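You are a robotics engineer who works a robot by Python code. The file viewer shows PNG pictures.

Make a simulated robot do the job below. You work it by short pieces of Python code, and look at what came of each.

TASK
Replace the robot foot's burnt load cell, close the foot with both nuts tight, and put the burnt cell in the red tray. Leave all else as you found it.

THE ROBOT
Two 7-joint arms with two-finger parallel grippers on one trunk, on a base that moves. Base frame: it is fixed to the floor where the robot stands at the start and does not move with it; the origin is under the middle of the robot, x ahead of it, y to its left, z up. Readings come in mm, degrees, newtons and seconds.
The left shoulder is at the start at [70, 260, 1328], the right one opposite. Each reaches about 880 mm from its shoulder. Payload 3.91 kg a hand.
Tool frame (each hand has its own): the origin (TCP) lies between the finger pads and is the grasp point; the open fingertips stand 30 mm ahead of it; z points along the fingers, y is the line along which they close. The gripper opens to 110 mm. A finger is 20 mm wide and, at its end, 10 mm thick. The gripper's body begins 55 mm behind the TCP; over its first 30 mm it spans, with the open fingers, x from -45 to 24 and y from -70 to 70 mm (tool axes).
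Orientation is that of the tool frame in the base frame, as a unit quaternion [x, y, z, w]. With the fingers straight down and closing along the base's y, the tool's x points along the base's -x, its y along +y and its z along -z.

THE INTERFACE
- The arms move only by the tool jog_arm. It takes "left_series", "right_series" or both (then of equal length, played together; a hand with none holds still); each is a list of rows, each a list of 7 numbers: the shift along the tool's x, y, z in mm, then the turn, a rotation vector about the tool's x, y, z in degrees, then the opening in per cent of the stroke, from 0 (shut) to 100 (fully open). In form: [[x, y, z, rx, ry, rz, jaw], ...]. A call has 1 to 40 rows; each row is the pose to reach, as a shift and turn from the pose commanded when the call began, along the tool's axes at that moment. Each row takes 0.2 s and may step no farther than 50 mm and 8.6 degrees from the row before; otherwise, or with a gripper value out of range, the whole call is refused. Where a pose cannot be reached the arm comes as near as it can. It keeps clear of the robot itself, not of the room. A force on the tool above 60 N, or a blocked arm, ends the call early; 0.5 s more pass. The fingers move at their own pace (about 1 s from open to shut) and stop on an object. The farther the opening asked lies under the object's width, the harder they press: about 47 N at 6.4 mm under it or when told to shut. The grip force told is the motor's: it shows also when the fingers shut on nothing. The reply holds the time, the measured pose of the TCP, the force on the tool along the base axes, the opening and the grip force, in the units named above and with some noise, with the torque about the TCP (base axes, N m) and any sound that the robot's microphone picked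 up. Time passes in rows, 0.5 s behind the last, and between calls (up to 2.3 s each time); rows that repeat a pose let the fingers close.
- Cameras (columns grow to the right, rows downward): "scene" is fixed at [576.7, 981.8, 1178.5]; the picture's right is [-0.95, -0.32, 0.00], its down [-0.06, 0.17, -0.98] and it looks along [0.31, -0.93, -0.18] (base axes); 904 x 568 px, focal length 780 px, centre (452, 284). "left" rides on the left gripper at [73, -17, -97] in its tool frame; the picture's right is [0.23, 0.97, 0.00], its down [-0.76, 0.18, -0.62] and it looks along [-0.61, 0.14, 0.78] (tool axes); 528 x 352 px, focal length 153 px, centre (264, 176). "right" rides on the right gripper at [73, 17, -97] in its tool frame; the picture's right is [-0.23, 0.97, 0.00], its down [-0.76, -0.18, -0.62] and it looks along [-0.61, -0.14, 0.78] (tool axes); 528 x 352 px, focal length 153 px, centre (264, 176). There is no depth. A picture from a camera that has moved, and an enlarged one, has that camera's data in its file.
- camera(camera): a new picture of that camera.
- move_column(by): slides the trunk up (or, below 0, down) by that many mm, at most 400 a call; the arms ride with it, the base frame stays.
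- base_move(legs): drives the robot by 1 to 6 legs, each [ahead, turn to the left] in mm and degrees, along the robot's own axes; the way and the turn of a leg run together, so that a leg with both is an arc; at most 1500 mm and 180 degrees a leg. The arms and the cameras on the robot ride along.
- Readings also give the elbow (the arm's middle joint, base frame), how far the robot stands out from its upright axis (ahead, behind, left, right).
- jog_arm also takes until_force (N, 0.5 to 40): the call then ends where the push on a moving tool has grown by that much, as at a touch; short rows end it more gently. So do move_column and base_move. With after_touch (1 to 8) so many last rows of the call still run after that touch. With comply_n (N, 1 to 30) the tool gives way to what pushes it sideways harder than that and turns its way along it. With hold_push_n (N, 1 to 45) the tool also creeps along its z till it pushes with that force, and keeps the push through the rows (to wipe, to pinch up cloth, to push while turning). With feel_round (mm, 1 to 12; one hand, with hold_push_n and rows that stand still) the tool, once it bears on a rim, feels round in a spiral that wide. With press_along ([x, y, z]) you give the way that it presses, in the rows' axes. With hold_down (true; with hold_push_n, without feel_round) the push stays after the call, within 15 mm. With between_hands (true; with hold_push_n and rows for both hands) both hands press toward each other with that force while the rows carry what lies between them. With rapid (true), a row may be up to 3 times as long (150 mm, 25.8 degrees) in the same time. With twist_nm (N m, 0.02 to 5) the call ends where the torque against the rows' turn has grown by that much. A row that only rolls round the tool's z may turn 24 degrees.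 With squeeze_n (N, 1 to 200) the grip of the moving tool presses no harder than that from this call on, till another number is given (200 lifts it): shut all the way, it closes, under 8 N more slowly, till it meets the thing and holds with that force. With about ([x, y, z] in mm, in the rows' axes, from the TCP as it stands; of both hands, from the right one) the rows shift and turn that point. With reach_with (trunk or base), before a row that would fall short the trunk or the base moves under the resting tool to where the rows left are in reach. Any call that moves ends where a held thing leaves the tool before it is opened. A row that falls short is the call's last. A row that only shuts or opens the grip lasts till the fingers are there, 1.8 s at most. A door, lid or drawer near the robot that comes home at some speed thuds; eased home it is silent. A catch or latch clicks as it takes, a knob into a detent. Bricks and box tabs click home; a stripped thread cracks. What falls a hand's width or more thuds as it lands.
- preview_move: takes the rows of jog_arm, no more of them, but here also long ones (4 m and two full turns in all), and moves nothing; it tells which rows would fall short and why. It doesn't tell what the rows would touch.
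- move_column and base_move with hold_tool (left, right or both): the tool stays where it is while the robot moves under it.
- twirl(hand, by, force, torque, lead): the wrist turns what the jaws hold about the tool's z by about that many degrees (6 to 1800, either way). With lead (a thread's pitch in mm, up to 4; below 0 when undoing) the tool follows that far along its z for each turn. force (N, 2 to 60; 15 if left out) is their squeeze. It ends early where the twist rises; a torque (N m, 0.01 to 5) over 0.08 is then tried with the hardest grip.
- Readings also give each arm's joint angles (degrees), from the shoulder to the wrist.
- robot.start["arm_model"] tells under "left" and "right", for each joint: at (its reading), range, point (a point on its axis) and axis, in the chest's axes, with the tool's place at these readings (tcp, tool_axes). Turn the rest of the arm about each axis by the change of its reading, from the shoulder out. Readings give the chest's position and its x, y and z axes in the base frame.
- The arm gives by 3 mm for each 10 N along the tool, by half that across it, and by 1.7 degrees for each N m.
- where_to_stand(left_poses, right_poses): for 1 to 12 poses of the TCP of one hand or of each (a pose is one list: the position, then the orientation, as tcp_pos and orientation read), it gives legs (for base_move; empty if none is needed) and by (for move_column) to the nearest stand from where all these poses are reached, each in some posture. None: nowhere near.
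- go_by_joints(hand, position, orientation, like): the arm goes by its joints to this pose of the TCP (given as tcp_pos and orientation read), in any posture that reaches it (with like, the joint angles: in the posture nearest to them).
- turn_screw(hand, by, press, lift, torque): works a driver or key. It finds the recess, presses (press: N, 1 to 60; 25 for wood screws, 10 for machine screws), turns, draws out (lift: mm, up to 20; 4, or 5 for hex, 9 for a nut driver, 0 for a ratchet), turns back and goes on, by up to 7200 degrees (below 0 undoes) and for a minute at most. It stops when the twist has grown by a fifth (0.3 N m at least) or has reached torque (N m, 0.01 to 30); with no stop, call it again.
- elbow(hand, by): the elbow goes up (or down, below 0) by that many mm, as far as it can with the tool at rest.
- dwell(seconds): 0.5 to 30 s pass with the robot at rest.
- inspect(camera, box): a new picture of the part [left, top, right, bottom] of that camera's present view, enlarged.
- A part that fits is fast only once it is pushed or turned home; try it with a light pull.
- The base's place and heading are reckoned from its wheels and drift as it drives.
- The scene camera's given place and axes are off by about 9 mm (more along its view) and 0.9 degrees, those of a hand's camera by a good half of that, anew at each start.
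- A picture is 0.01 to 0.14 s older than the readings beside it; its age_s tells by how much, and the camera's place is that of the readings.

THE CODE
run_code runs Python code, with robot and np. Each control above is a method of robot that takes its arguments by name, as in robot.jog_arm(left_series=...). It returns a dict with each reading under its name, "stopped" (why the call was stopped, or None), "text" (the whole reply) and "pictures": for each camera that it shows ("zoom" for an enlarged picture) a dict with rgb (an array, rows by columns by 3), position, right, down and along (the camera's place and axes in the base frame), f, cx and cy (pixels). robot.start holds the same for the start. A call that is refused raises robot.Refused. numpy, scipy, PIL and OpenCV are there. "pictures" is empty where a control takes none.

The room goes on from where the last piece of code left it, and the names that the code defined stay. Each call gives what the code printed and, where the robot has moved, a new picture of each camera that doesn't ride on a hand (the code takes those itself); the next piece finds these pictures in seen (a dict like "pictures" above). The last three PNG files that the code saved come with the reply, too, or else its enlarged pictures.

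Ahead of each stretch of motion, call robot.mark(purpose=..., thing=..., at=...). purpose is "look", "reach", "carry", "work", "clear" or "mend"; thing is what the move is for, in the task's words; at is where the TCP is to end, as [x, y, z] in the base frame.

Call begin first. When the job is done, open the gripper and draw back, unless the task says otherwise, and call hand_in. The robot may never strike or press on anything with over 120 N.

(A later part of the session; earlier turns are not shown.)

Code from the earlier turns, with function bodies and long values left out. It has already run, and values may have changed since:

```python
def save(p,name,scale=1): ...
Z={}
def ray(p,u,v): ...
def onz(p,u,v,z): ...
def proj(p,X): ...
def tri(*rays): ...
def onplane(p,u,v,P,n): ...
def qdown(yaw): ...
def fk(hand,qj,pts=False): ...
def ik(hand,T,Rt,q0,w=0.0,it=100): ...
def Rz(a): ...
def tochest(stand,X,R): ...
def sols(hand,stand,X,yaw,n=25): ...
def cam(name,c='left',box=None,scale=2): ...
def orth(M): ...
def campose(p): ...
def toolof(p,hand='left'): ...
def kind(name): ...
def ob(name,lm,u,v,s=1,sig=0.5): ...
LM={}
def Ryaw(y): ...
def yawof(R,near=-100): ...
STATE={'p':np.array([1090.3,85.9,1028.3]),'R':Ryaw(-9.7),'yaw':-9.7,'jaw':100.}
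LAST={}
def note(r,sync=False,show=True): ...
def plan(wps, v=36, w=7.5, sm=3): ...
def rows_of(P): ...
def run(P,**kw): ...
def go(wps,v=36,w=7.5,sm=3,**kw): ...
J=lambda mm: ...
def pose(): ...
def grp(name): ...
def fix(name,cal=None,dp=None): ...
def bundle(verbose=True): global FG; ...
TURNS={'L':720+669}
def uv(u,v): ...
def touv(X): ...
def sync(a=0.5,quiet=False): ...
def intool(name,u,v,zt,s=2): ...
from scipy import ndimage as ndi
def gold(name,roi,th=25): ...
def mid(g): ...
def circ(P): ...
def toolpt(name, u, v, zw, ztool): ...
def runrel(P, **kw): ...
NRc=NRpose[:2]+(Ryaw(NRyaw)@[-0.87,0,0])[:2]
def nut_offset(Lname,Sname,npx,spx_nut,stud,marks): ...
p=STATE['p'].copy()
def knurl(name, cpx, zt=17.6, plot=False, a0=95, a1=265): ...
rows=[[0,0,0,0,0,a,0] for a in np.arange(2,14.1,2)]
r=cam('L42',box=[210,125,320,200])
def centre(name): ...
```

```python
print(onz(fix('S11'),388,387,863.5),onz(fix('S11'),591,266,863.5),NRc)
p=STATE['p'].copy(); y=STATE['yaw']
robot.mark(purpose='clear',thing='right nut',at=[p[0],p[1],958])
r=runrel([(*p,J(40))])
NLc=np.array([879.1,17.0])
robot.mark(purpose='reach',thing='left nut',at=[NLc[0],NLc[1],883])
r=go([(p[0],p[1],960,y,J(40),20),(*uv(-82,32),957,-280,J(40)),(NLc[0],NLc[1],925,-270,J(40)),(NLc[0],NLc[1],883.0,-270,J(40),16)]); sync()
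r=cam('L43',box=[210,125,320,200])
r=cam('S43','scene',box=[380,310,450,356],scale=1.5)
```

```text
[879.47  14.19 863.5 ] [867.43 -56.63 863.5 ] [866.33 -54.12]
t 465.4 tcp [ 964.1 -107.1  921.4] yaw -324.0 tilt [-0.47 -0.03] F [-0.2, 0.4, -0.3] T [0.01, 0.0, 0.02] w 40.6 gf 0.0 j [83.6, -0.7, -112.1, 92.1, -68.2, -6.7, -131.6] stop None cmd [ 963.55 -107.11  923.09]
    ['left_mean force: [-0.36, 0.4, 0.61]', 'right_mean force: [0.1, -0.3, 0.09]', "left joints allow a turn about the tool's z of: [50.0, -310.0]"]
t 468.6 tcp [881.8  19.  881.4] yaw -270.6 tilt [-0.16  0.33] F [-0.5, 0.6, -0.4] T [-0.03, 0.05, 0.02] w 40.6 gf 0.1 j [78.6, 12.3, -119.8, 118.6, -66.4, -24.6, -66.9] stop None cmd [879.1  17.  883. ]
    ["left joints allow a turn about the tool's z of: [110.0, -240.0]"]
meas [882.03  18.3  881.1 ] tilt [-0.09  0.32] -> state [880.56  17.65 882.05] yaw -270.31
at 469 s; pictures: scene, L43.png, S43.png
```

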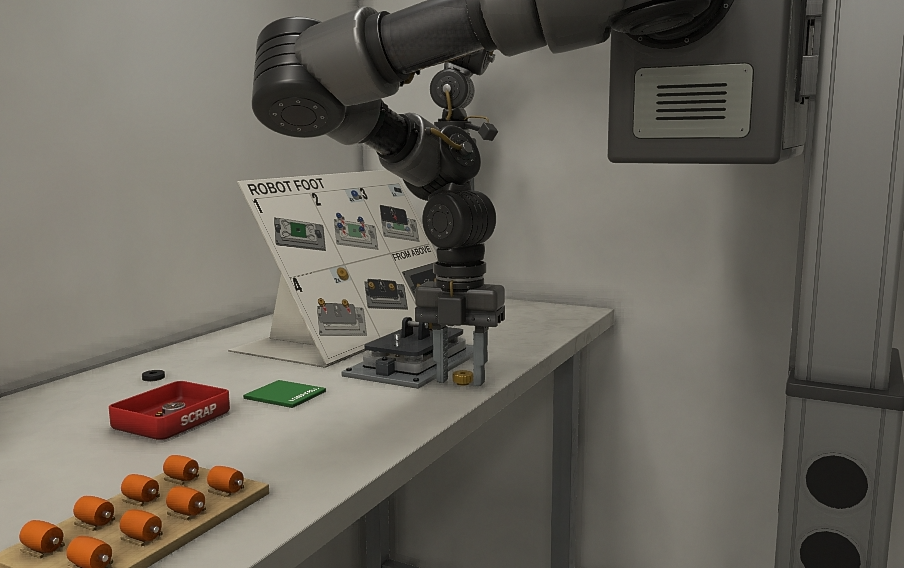

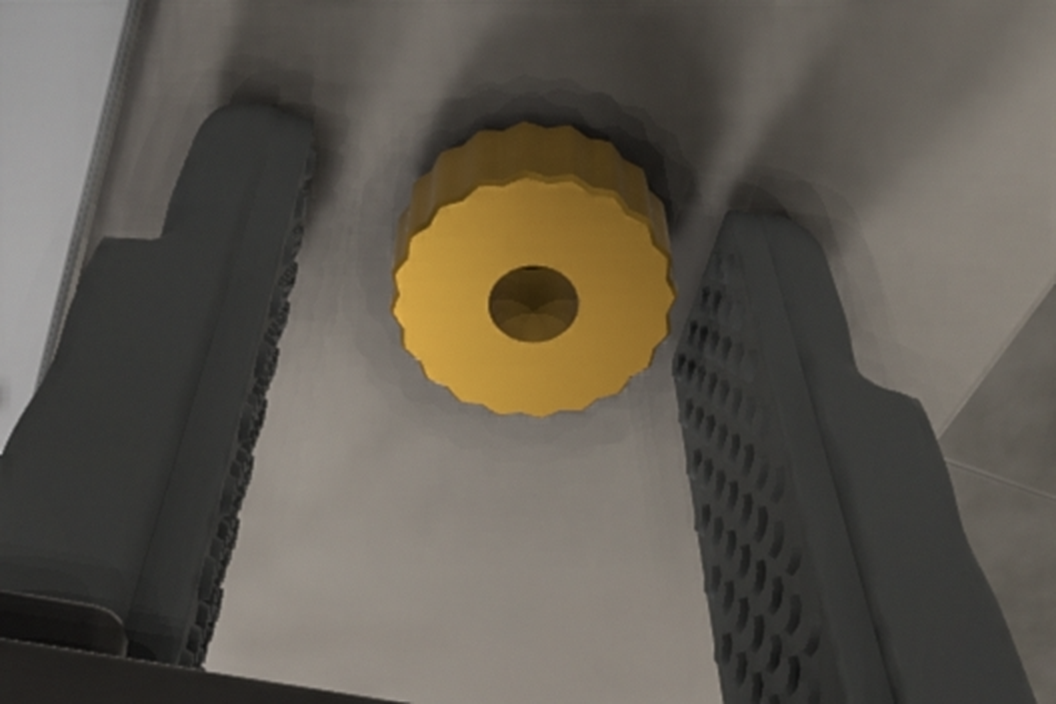

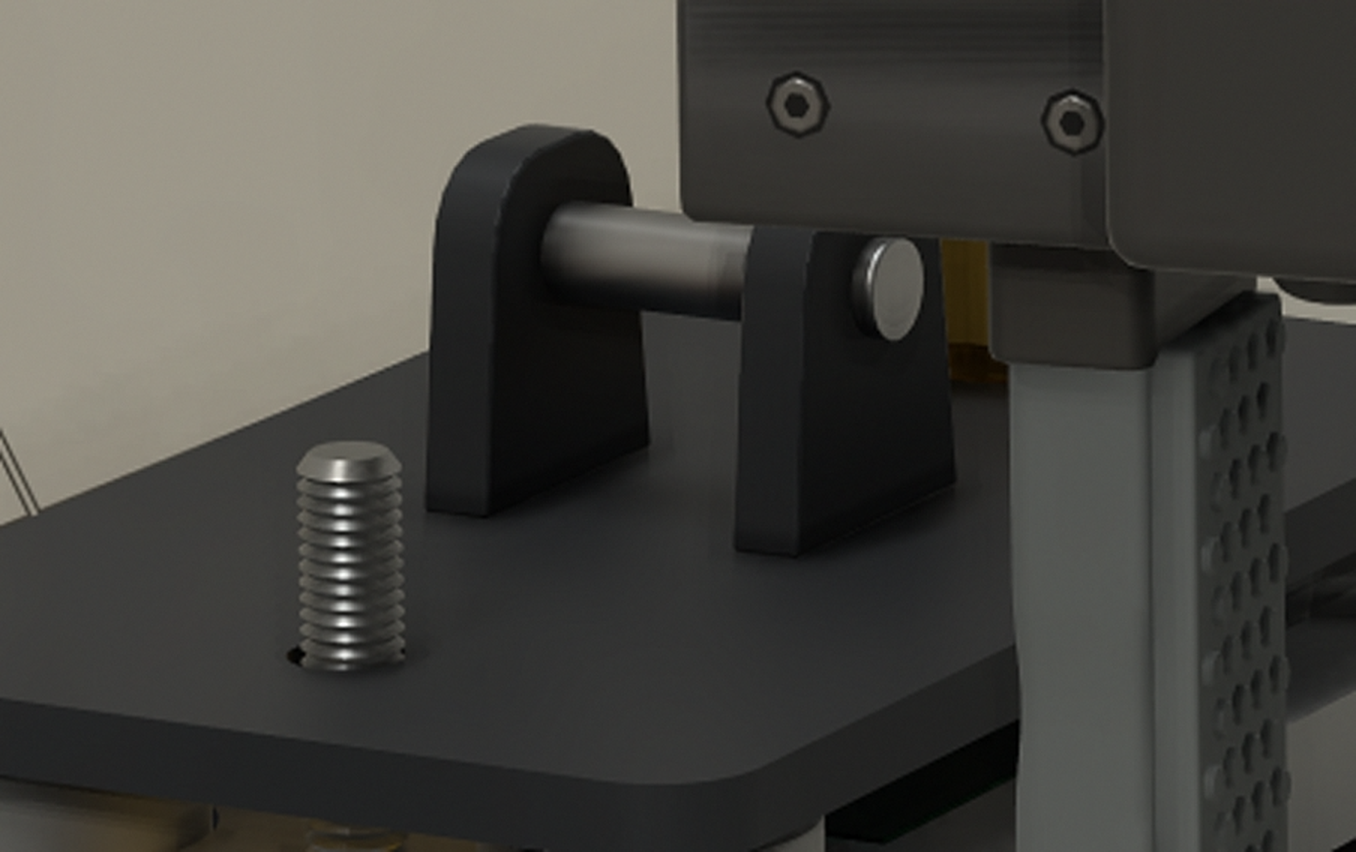

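```python
sync(1.0)
p=STATE['p'].copy(); o=intool('L43',533,304,p[2]-863.5); print(o)
q=p+STATE['R']@np.array([o[0]*0.8,o[1],0]); q[2]=882.8
r=run(np.array([[*q,-270,J(38)]]+[[*q,-270,0]]*4),squeeze_n=20); sync()
r=cam('L44',box=[210,125,320,200])
SLc=np.array([981.4,-4.5])
robot.mark(purpose='carry',thing='left nut',at=[SLc[0],SLc[1],927])
if 24<LAST['r']['left_grip_width']<29:
    p=STATE['p']
    r=go([(p[0],p[1],905,-270,0,20),(*uv(-72,54),952,-260,0),(SLc[0],SLc[1],952,-250,0),(SLc[0],SLc[1],941.5,-248,0,8)]); sync()
    r=cam('L45',box=[190,100,350,206])
    r=cam('S45','scene',box=[373,310,423,350],scale=1)
```

```text
meas [882.03  18.3  881.1 ] tilt [-0.09  0.32] -> state [882.03  18.3  881.1 ] yaw -270.63
[ 1.74  2.53 17.6 ]
t 470.3 tcp [878.3  17.4 883.6] yaw -270.2 tilt [-0.   -0.16] F [0.1, 1.1, -0.2] T [0.03, 0.03, -0.01] w 26.9 gf 17.8 j [78.6, 12.2, -119.6, 119.4, -66.4, -25.2, -65.7] stop None cmd [879.48  16.93 882.8 ]
    ['left_mean force: [0.0, -0.12, 0.25]', 'right_mean force: [-0.31, 0.06, -0.37]', "left joints allow a turn about the tool's z of: [110.0, -240.0]"]
meas [878.85  17.18 883.41] tilt [ 0.01 -0.19] -> state [879.17  17.05 883.11] yaw -270.05
t 472.5 tcp [980.   -4.2 942.2] yaw -248.2 tilt [0.16 0.03] F [-0.5, 0.3, -0.6] T [0.0, 0.01, 0.0] w 26.9 gf 17.9 j [86.8, 15.0, -112.4, 107.2, -68.6, -9.9, -57.6] stop None cmd [981.4  -4.5 941.5]
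    ["left joints allow a turn about the tool's z of: [120.0, -230.0]"]
meas [980.77  -3.99 942.02] tilt [0.2  0.02] -> state [981.08  -4.25 941.76] yaw -248.12
at 473 s; pictures: scene, L44.png, L45.png, S45.png
```

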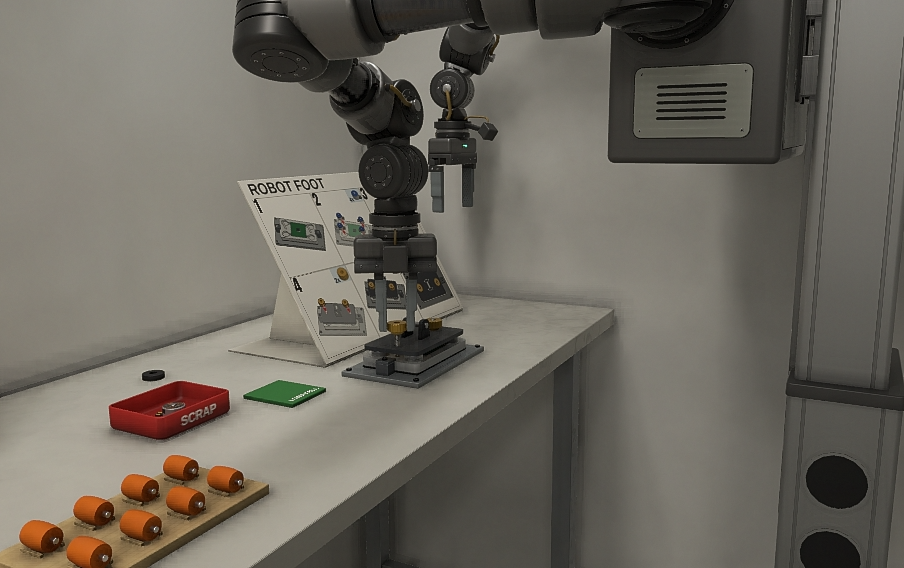

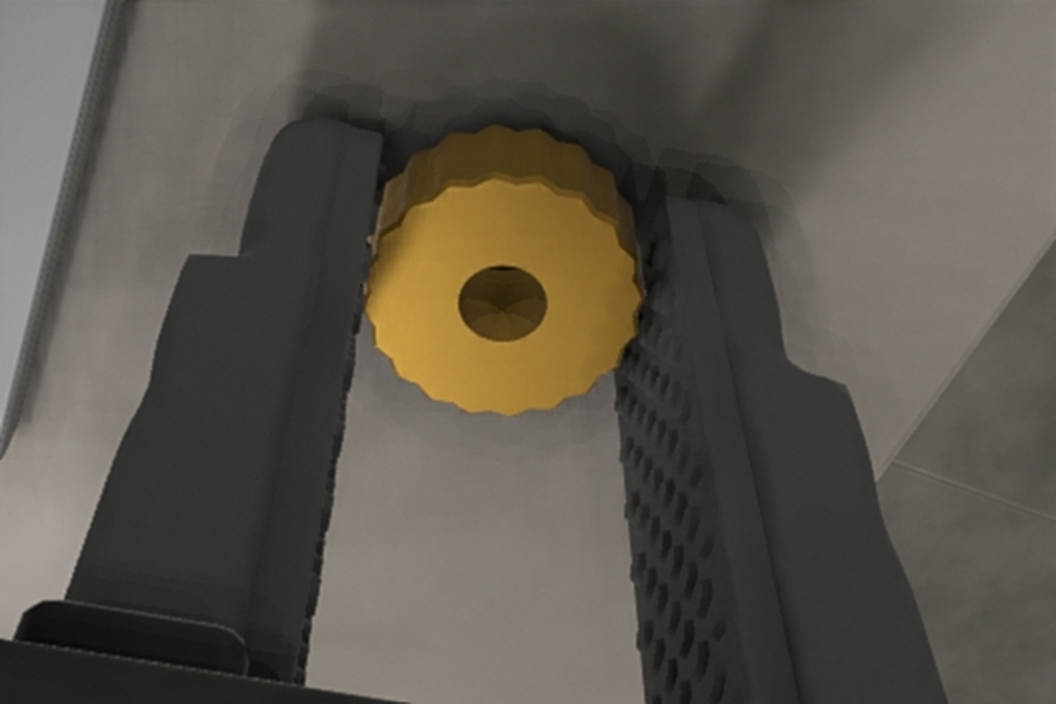

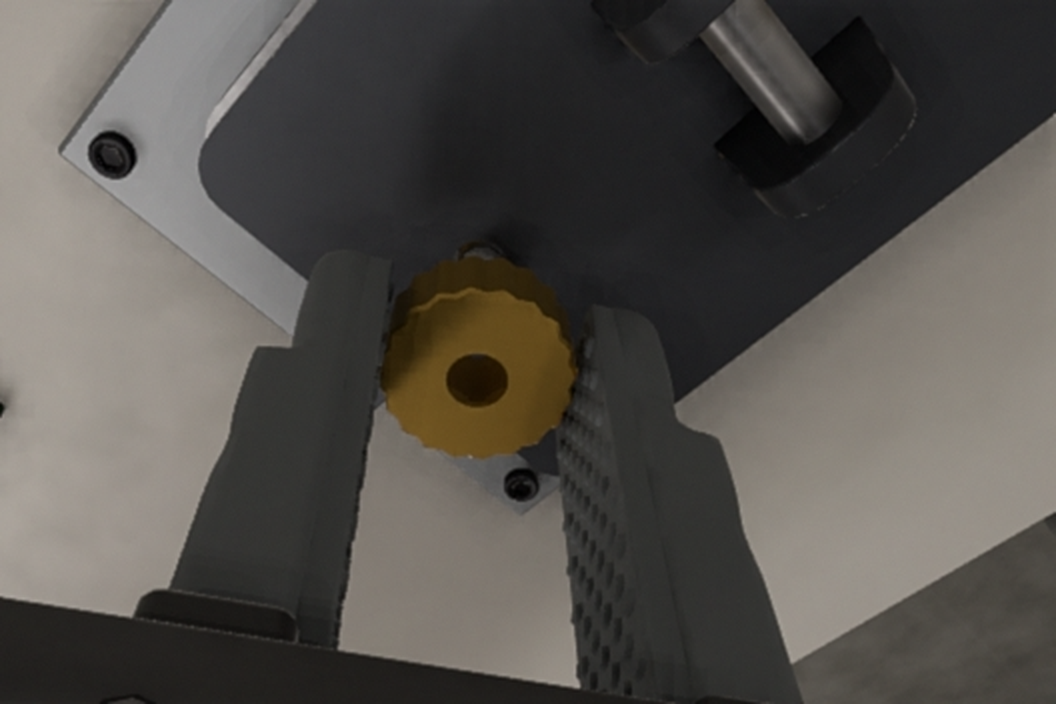

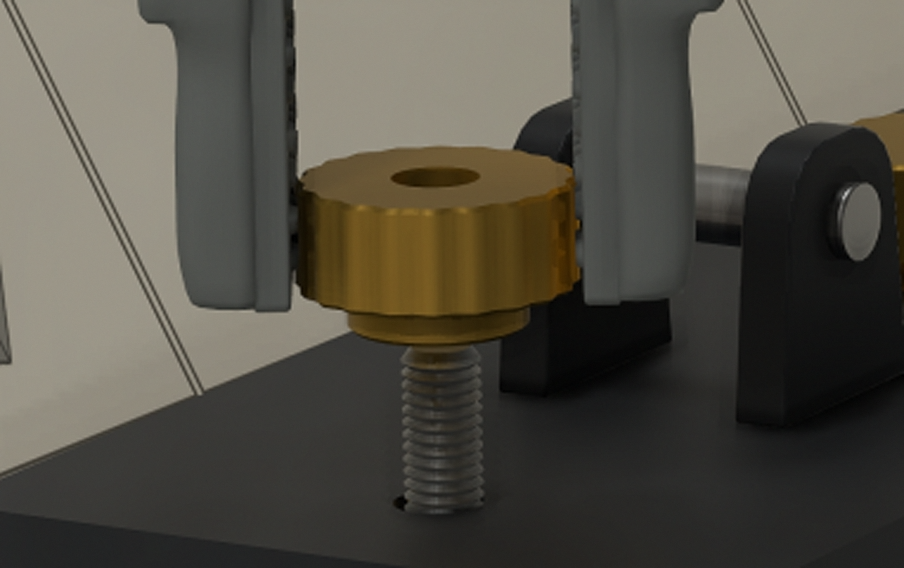

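```python
sp=proj(fix('S45'),LM['studL']); print(sp)
rt,dn=nut_offset('L45','S45',(477,380),[(435,177),(441,sp[1])],LM['studL'],{'scrBL':(112,155),'scrFL':(521,485)})
```

```text
[440.7  348.86]
lateral -0.2602846372641366 nut top z 922.197919300692 nut in tool [ 0.02 -0.14 19.56]
scrBL stud-nut [ 0.41 -1.28] lat 0.09765970873334173 depth 1.3409930001041883
scrFL stud-nut [ 0.67 -1.28] lat -0.14196212707812328 depth 1.433844583018877
by readings [-0.17 -0.25] lat 0.2527467566336233 depth 0.16519164391229113
at 473 s; pictures: none, as the robot has not moved
```

```python
p=STATE['p'].copy(); q=p[:2]+0.1*rt+0.9*dn
r=runrel([(*q,z,0) for z in (940.6,939.3,938,936.5,934.5,932.5,930.5,928.5,926.5,925,923.5)],until_force=4); sync(0.5)
r=cam('L46',box=[210,125,320,200])
r=cam('S46','scene',box=[373,310,423,350],scale=1)
```

```text
t 475.1 tcp [980.2  -4.4 927.7] yaw -248.2 tilt [0.16 0.03] F [0.0, 0.6, 0.6] T [0.0, 0.01, -0.02] w 27.1 gf 17.6 j [85.3, 14.7, -113.1, 105.4, -67.6, -10.9, -59.0] stop stopped in row 10 (left hand): the force on the tool changed by as much as was asked; the commanded pose now lies on the row's line, as far along as the tool got cmd [980.2  -4.4 927.7]
    ["left joints allow a turn about the tool's z of: [120.0, -230.0]", "stopped in row 10 (left hand): the force on the tool changed by as much as was asked; the commanded pose now lies on the row's line, as far along as the tool got"]
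meas [981.12  -4.77 927.8 ] tilt [0.18 0.03] -> state [980.66  -4.58 927.75] yaw -248.21
at 475 s; pictures: scene, L46.png, S46.png
```

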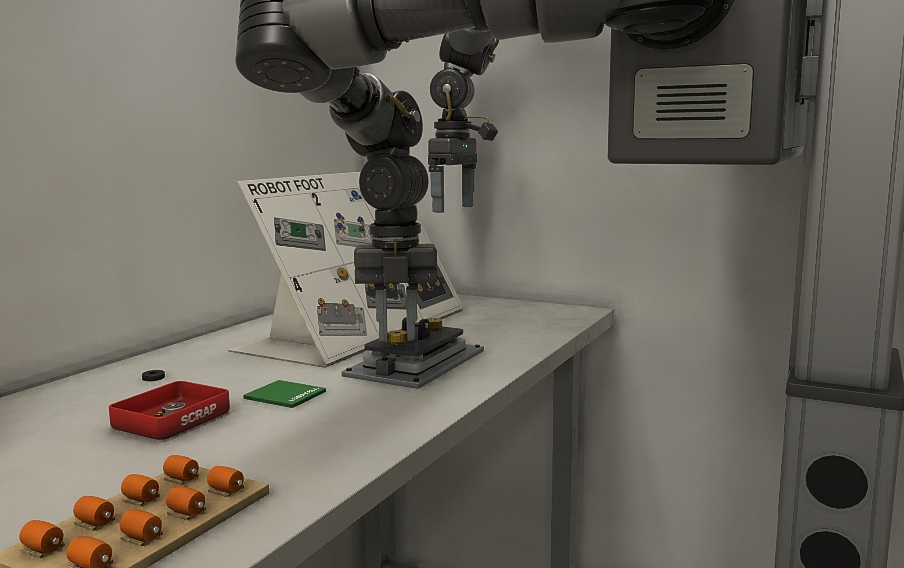

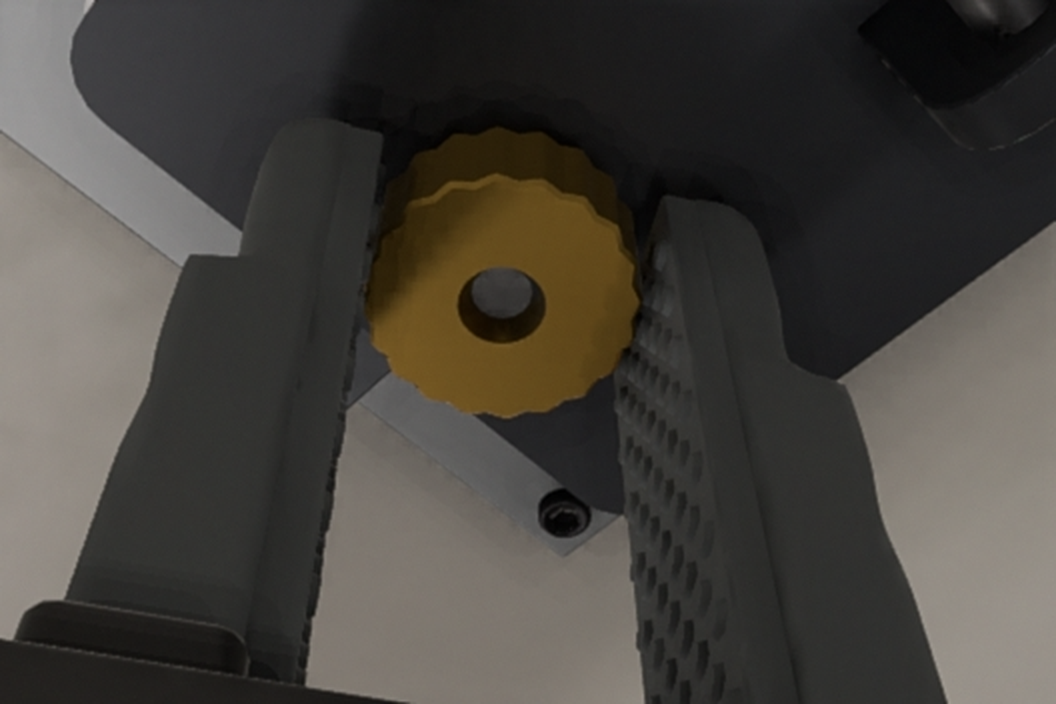

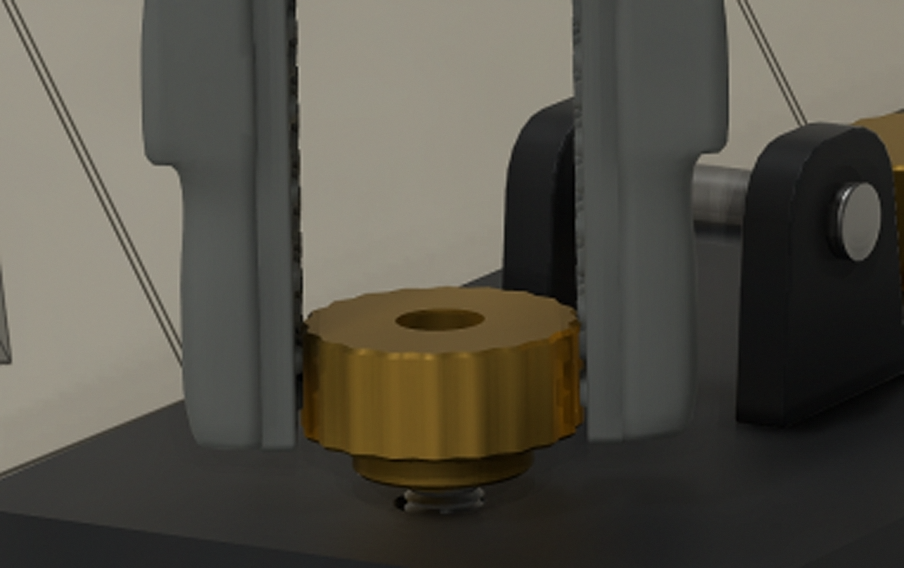

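```python
robot.mark(purpose='work',thing='left nut',at=[SLc[0],SLc[1],923])
r=robot.twirl(hand='left',by=570,force=20,torque=0.45,lead=1.25)
note(r,sync=True); sync(); TURNS['L+']=r['fingers rolled']
r=cam('L47',box=[210,125,320,200])
r=cam('S47','scene',box=[373,310,423,350],scale=1)
```

```text
t 511.9 tcp [980.   -4.1 925.3] yaw -278.6 tilt [ 0.31 -0.19] F [0.5, 0.5, 0.4] T [-0.03, -0.01, -0.03] w 41.7 gf 0.0 j [77.1, 17.1, -101.1, 103.8, -78.2, -15.9, -92.7] stop None cmd [980.   -4.1 925.3]
    ['left_mean force: [0.01, 0.05, 0.18]', 'right_mean force: [-0.07, -0.05, 0.04]', 'fingers rolled: 570.0', 'strokes: 5']
meas [980.73  -4.13 925.53] tilt [ 0.32 -0.18] -> state [980.37  -4.12 925.41] yaw -278.58
at 512 s; pictures: scene, L47.png, S47.png
```

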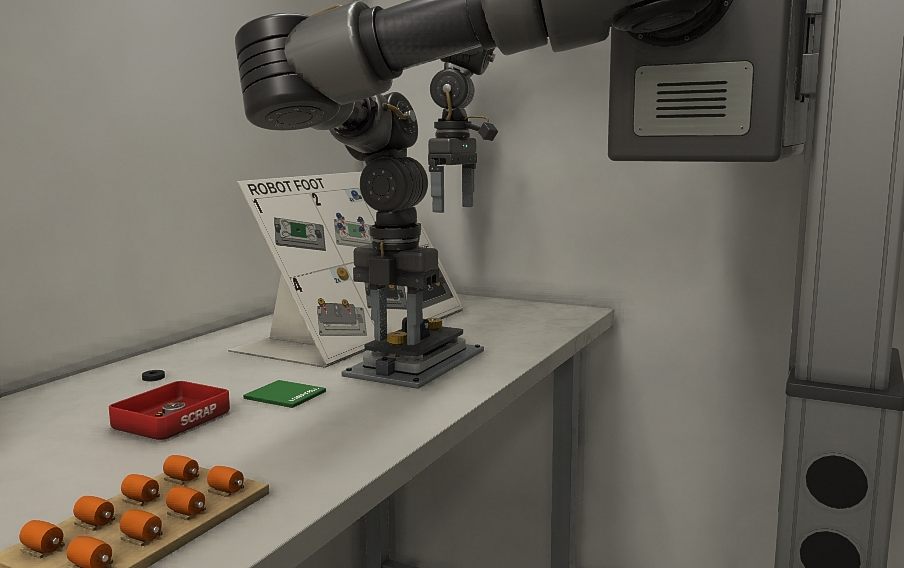

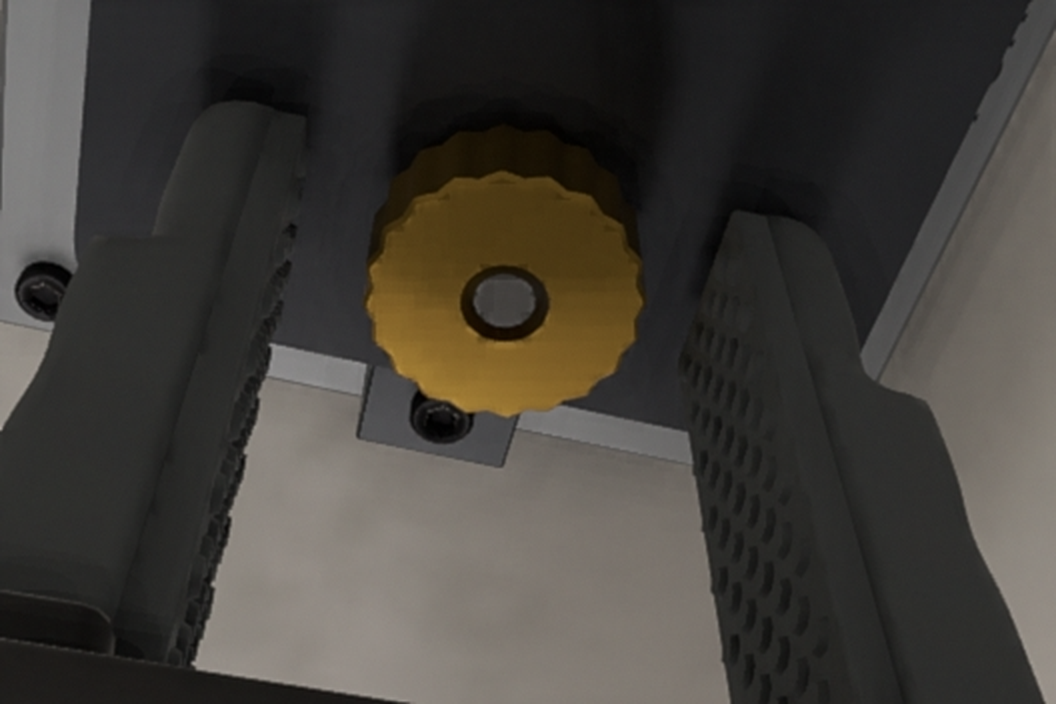

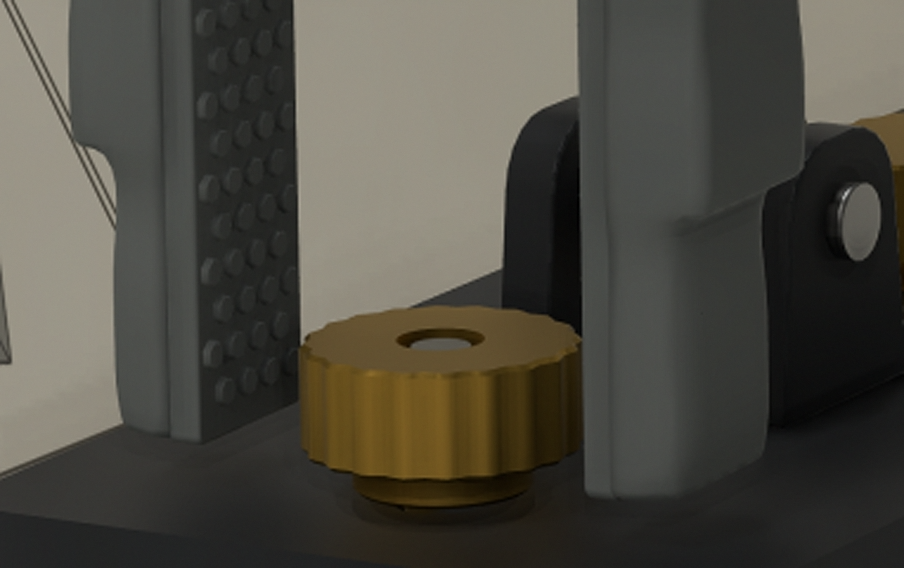

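```python
r=robot.twirl(hand='left',by=780,force=20,torque=0.45,lead=1.25)
note(r,sync=True); sync(); TURNS['L+']+=r['fingers rolled']; print(TURNS)
r=cam('L48',box=[210,125,320,200])
r=cam('S48','scene',box=[373,310,423,350],scale=1)
c=centre('L48'); print(c,knurl('L48',c))
```

```text
t 573.5 tcp [981.3  -4.8 922. ] yaw -203.9 tilt [ 0.45 -0.09] F [0.5, -0.3, 0.2] T [0.0, -0.01, 0.02] w 42.3 gf 0.1 j [73.3, 17.4, -95.8, 102.4, -82.8, -18.2, -19.4] stop the twist at the wrist rose to the torque asked for cmd [981.3  -4.8 922. ]
    ['left_mean force: [0.05, 0.07, 0.18]', 'right_mean force: [0.08, -0.3, 0.04]', 'fingers rolled: 613.0', 'strokes: 7']
meas [981.03  -4.15 922.02] tilt [ 0.4  -0.04] -> state [981.16  -4.47 922.01] yaw -203.87
{'L': 2049.0, 'R': 1190.0, 'R+': 1522.0, 'L+': 1183.0}
(np.float64(503.7257187257187), np.float64(315.14141414141415)) (20, np.float64(0.135), np.float64(17.24), np.float64(12.98))
at 574 s; pictures: scene, L48.png, S48.png
```

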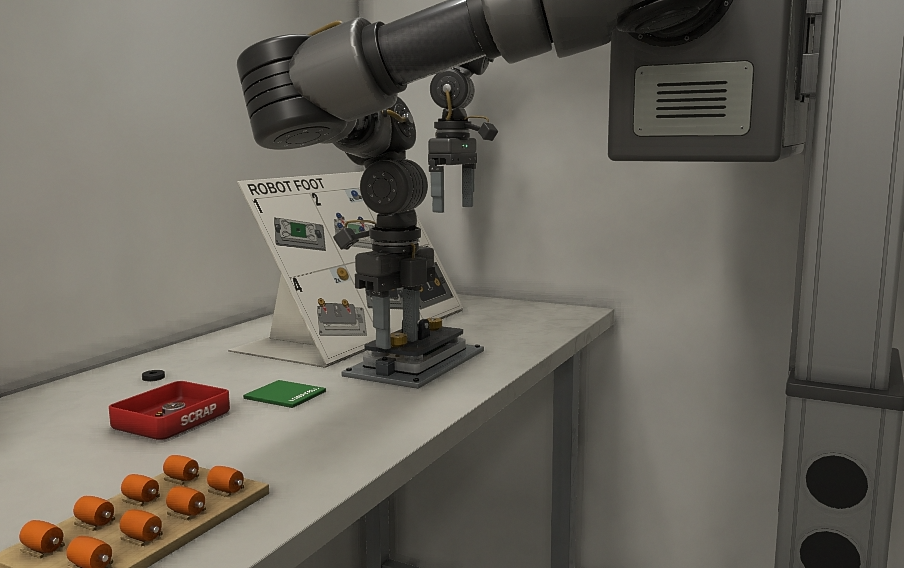

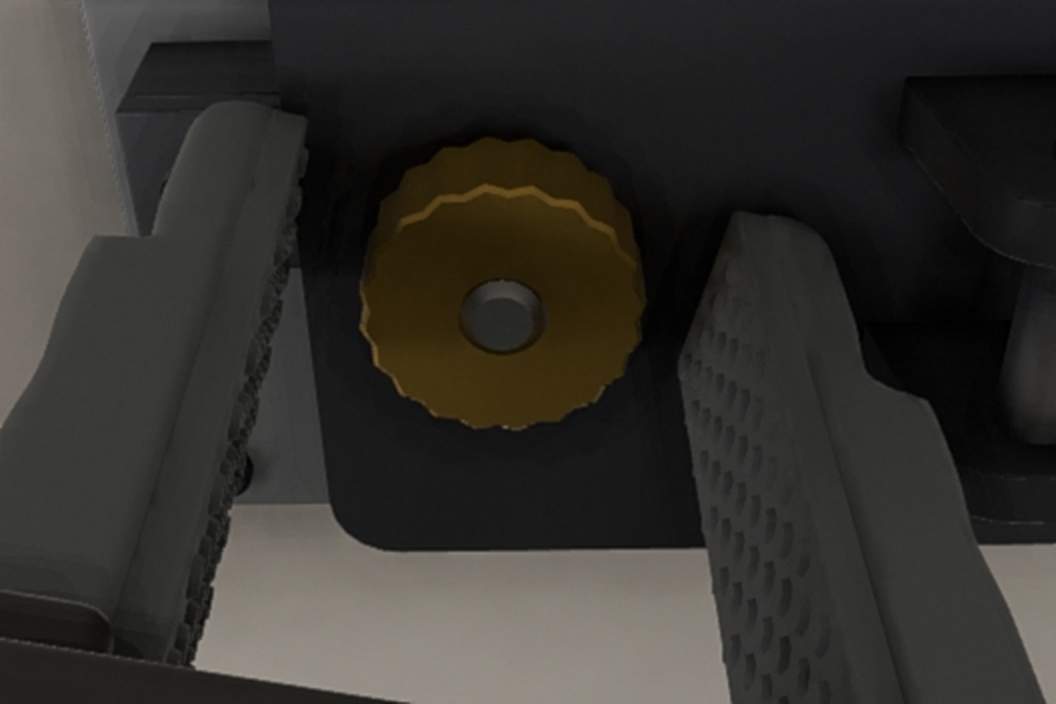

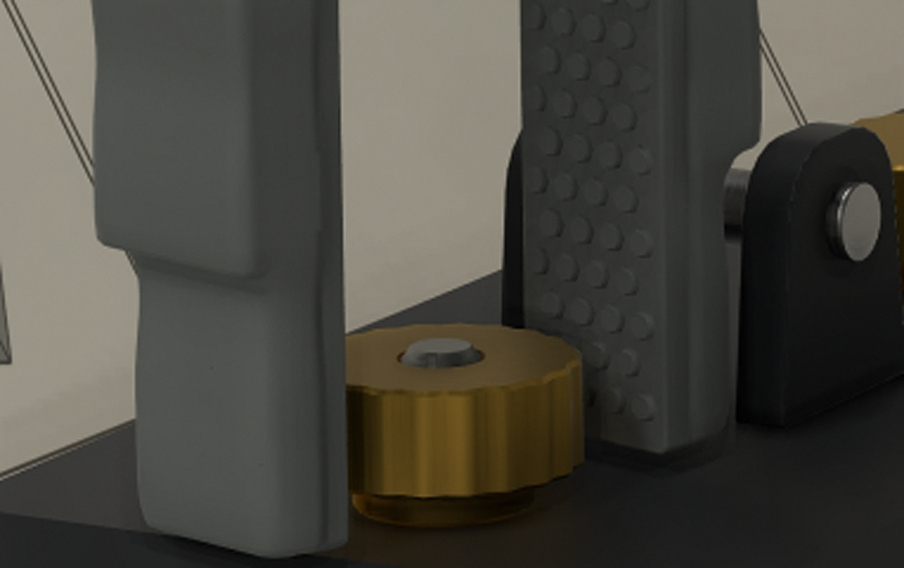

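```python
print('first phases: left',knurl('L2b',(550,77),61),'right',knurl('L8',(503,363),52.5))
p=STATE['p'].copy()
r=runrel([(p[0],p[1],p[2],0)]*2,squeeze_n=200)
rows=[[0,0,0,0,0,a,0] for a in np.arange(2,16.1,2)]
r=robot.jog_arm(left_series=rows,twist_nm=0.8); note(r,sync=True); sync()
r=cam('L49',box=[210,125,320,200])
c=centre('L49'); print(c,knurl('L49',c))
```

```text
first phases: left (20, np.float64(0.122), np.float64(3.78), np.float64(17.32)) right (20, np.float64(0.127), np.float64(13.16), np.float64(17.1))
t 574.5 tcp [981.5  -4.9 921.9] yaw -203.8 tilt [ 0.45 -0.09] F [2.6, 1.4, 0.6] T [0.04, -0.06, 0.13] w 26.2 gf 46.7 j [73.3, 17.4, -95.8, 102.5, -82.8, -18.3, -19.3] stop None cmd [981.16  -4.47 922.01]
    ['left_mean force: [0.75, 0.18, 0.26]', 'right_mean force: [-0.1, 0.06, 0.3]', "left joints allow a turn about the tool's z of: [160.0, -190.0]"]
t 578.0 tcp [981.5  -5.1 921.8] yaw -219.0 tilt [ 0.18 -0.18] F [-0.5, -0.4, 0.1] T [0.04, 0.1, 0.2] w 26.9 gf 46.8 j [83.1, 15.3, -111.1, 104.5, -69.1, -12.4, -31.2] stop None cmd [981.5  -5.1 921.8]
    ["left joints allow a turn about the tool's z of: [150.0, -200.0]"]
meas [981.77  -4.52 921.48] tilt [ 0.22 -0.13] -> state [981.63  -4.81 921.64] yaw -219.02
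(np.float64(501.8314049586777), np.float64(318.60495867768594)) (20, np.float64(0.134), np.float64(7.65), np.float64(7.3))
at 578 s; pictures: scene, L49.png
```

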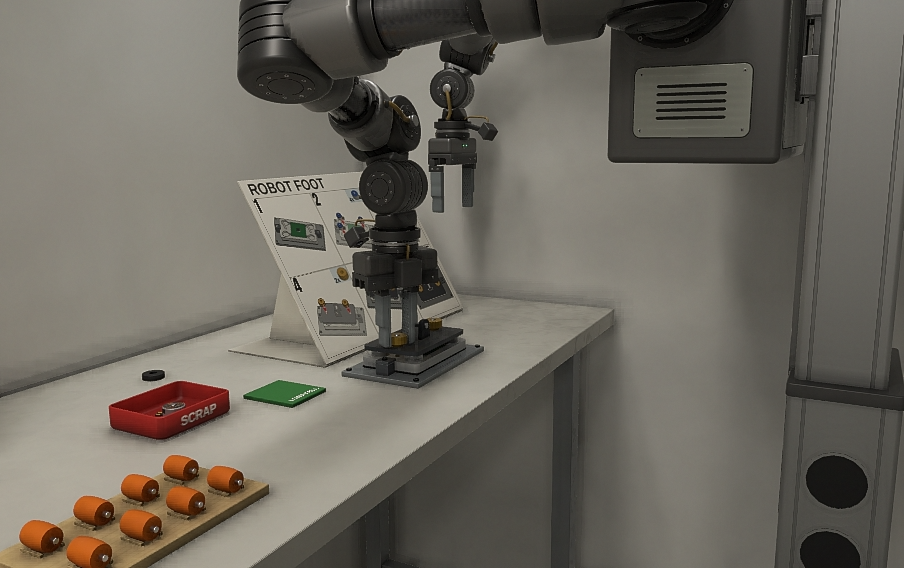

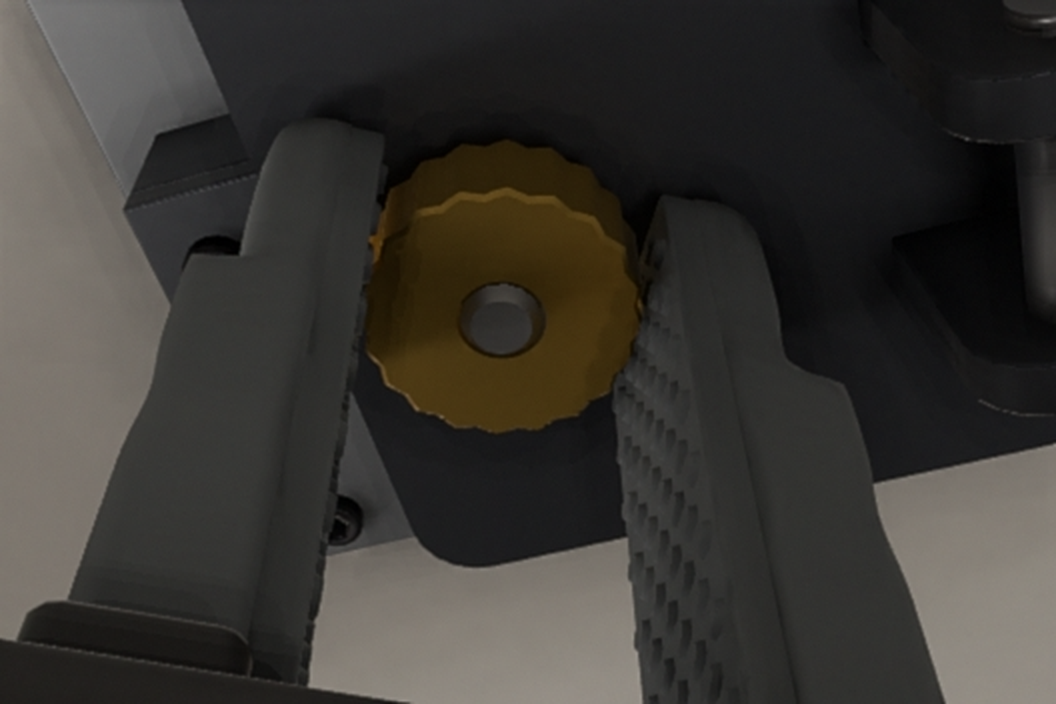

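```python
rows=[[0,0,0,0,0,a,0] for a in np.arange(2,12.1,2)]
r=robot.jog_arm(left_series=rows,twist_nm=0.8); note(r,sync=True); sync()
r=cam('L50',box=[210,125,320,200])
c=centre('L50'); print(c,knurl('L50',c))
```

```text
t 579.5 tcp [981.3  -5.2 922.1] yaw -231.0 tilt [0.41 0.06] F [-1.1, -0.9, -0.1] T [-0.07, 0.02, 0.12] w 26.8 gf 46.5 j [84.7, 14.5, -113.5, 105.0, -67.2, -11.8, -42.3] stop None cmd [981.3  -5.2 922.1]
    ["left joints allow a turn about the tool's z of: [140.0, -220.0]"]
meas [981.47  -5.23 921.72] tilt [0.47 0.08] -> state [981.39  -5.21 921.91] yaw -231.08
(np.float64(501.0788346186804), np.float64(316.2407883461868)) (20, np.float64(0.123), np.float64(14.18), np.float64(6.57))
at 579 s; pictures: scene, L50.png
```

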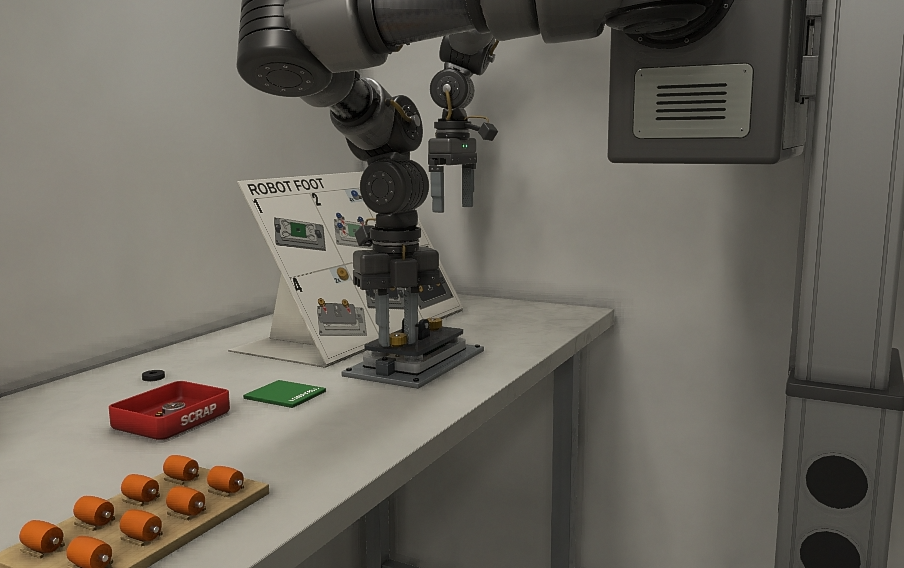

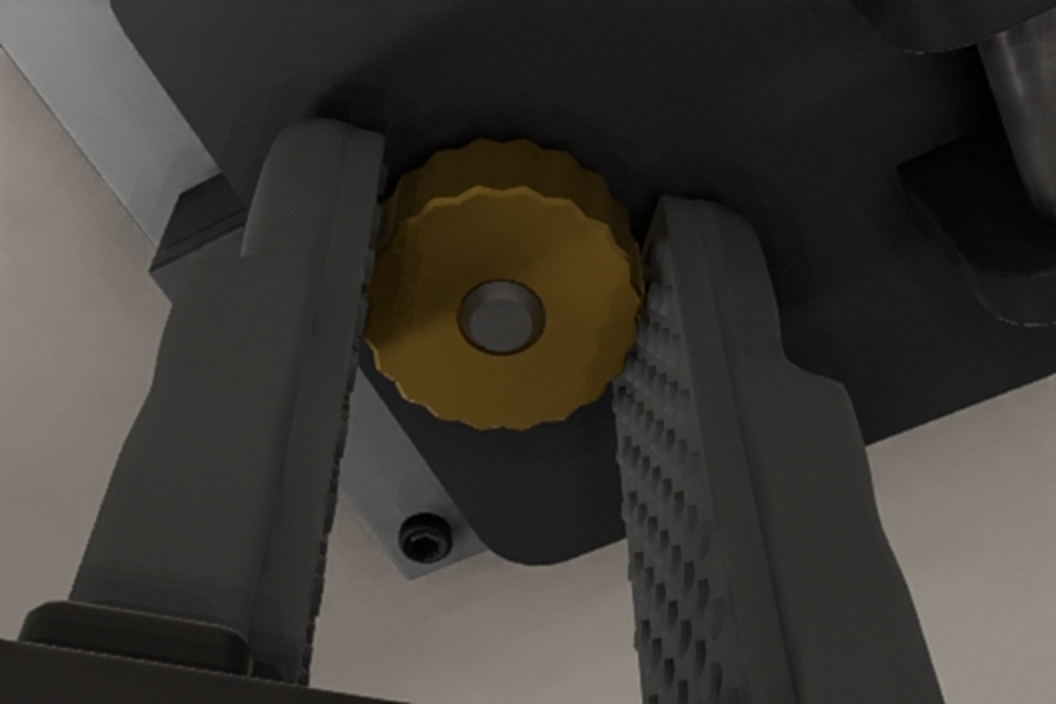

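```python
p=STATE['p'].copy(); y=STATE['yaw']
robot.mark(purpose='clear',thing='left nut',at=[870,70,1040])
r=runrel([(*p,J(42))])
r=go([(p[0],p[1],965,y,J(44),20),(870,70,1040,-225,100)]); sync()
r=cam('S51','scene',box=[380,310,450,356],scale=1.5)
r=cam('S52','scene',box=[335,280,485,380],scale=1.5)
r=cam('S53','scene',box=[95,350,335,450],scale=1.5)
print(LAST['r']['text'])
```

```text
t 580.6 tcp [981.7  -3.9 923.1] yaw -231.8 tilt [0.41 0.06] F [0.6, 0.1, -0.5] T [-0.03, 0.02, -0.01] w 41.6 gf 0.0 j [84.8, 14.6, -113.6, 105.1, -67.2, -11.7, -42.8] stop None cmd [981.39  -5.21 921.91]
    ['left_mean force: [-0.42, -0.44, -1.02]', 'right_mean force: [-0.14, -0.01, -0.14]', "left joints allow a turn about the tool's z of: [140.0, -220.0]"]
t 583.5 tcp [ 869.3   70.8 1039.5] yaw -225.5 tilt [0.15 0.06] F [0.2, -0.1, 0.5] T [0.0, -0.01, 0.03] w 110.0 gf 0.1 j [114.5, 10.4, -134.0, 143.9, -46.6, -13.0, -7.3] stop None cmd [ 870.   70. 1040.]
    ["left joints allow a turn about the tool's z of: [160.0, -180.0]"]
meas [ 869.75   70.61 1039.77] tilt [0.12 0.13] -> state [ 869.87   70.3  1039.89] yaw -225.24
time_s: 583.5
left_tcp_pos: [869.3, 70.8, 1039.5]
left_orientation: [0.922, -0.387, 0.001, -0.001]
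left_force: [0.2, -0.1, 0.5]
left_ft_torque: [0.0, -0.01, 0.03]
left_grip_width: 110.0
left_grip_force: 0.1
left_joint angles: [114.5, 10.4, -134.0, 143.9, -46.6, -13.0, -7.3]
left_elbow: [990.7, 189.6, 1466.0]
right_tcp_pos: [1030.3, -426.0, 1070.5]
right_orientation: [0.083, 0.997, 0.001, 0.001]
right_force: [0.9, -0.8, 0.4]
right_ft_torque: [0.03, 0.0, 0.0]
right_grip_width: 110.0
right_grip_force: 0.0
right_joint angles: [117.0, -17.7, 142.1, 96.3, 44.7, 21.2, -165.2]
right_elbow: [899.0, -275.1, 1474.8]
left joints allow a turn about the tool's z of: [160.0, -180.0]
trunk travel left (down, up): [-842.0, 98.0]
robot x, y, heading: [525.2, -41.6, -9.7]
stands out: [608.0, 284.0, 388.0, 363.0]
chest position: [525.1, -44.5, 1332.6]
chest axes: [[0.9859, -0.1676, 0.0002], [0.1676, 0.9859, 0.001], [-0.0004, -0.001, 1.0]]
at 583 s; pictures: scene, S51.png, S52.png, S53.png
```

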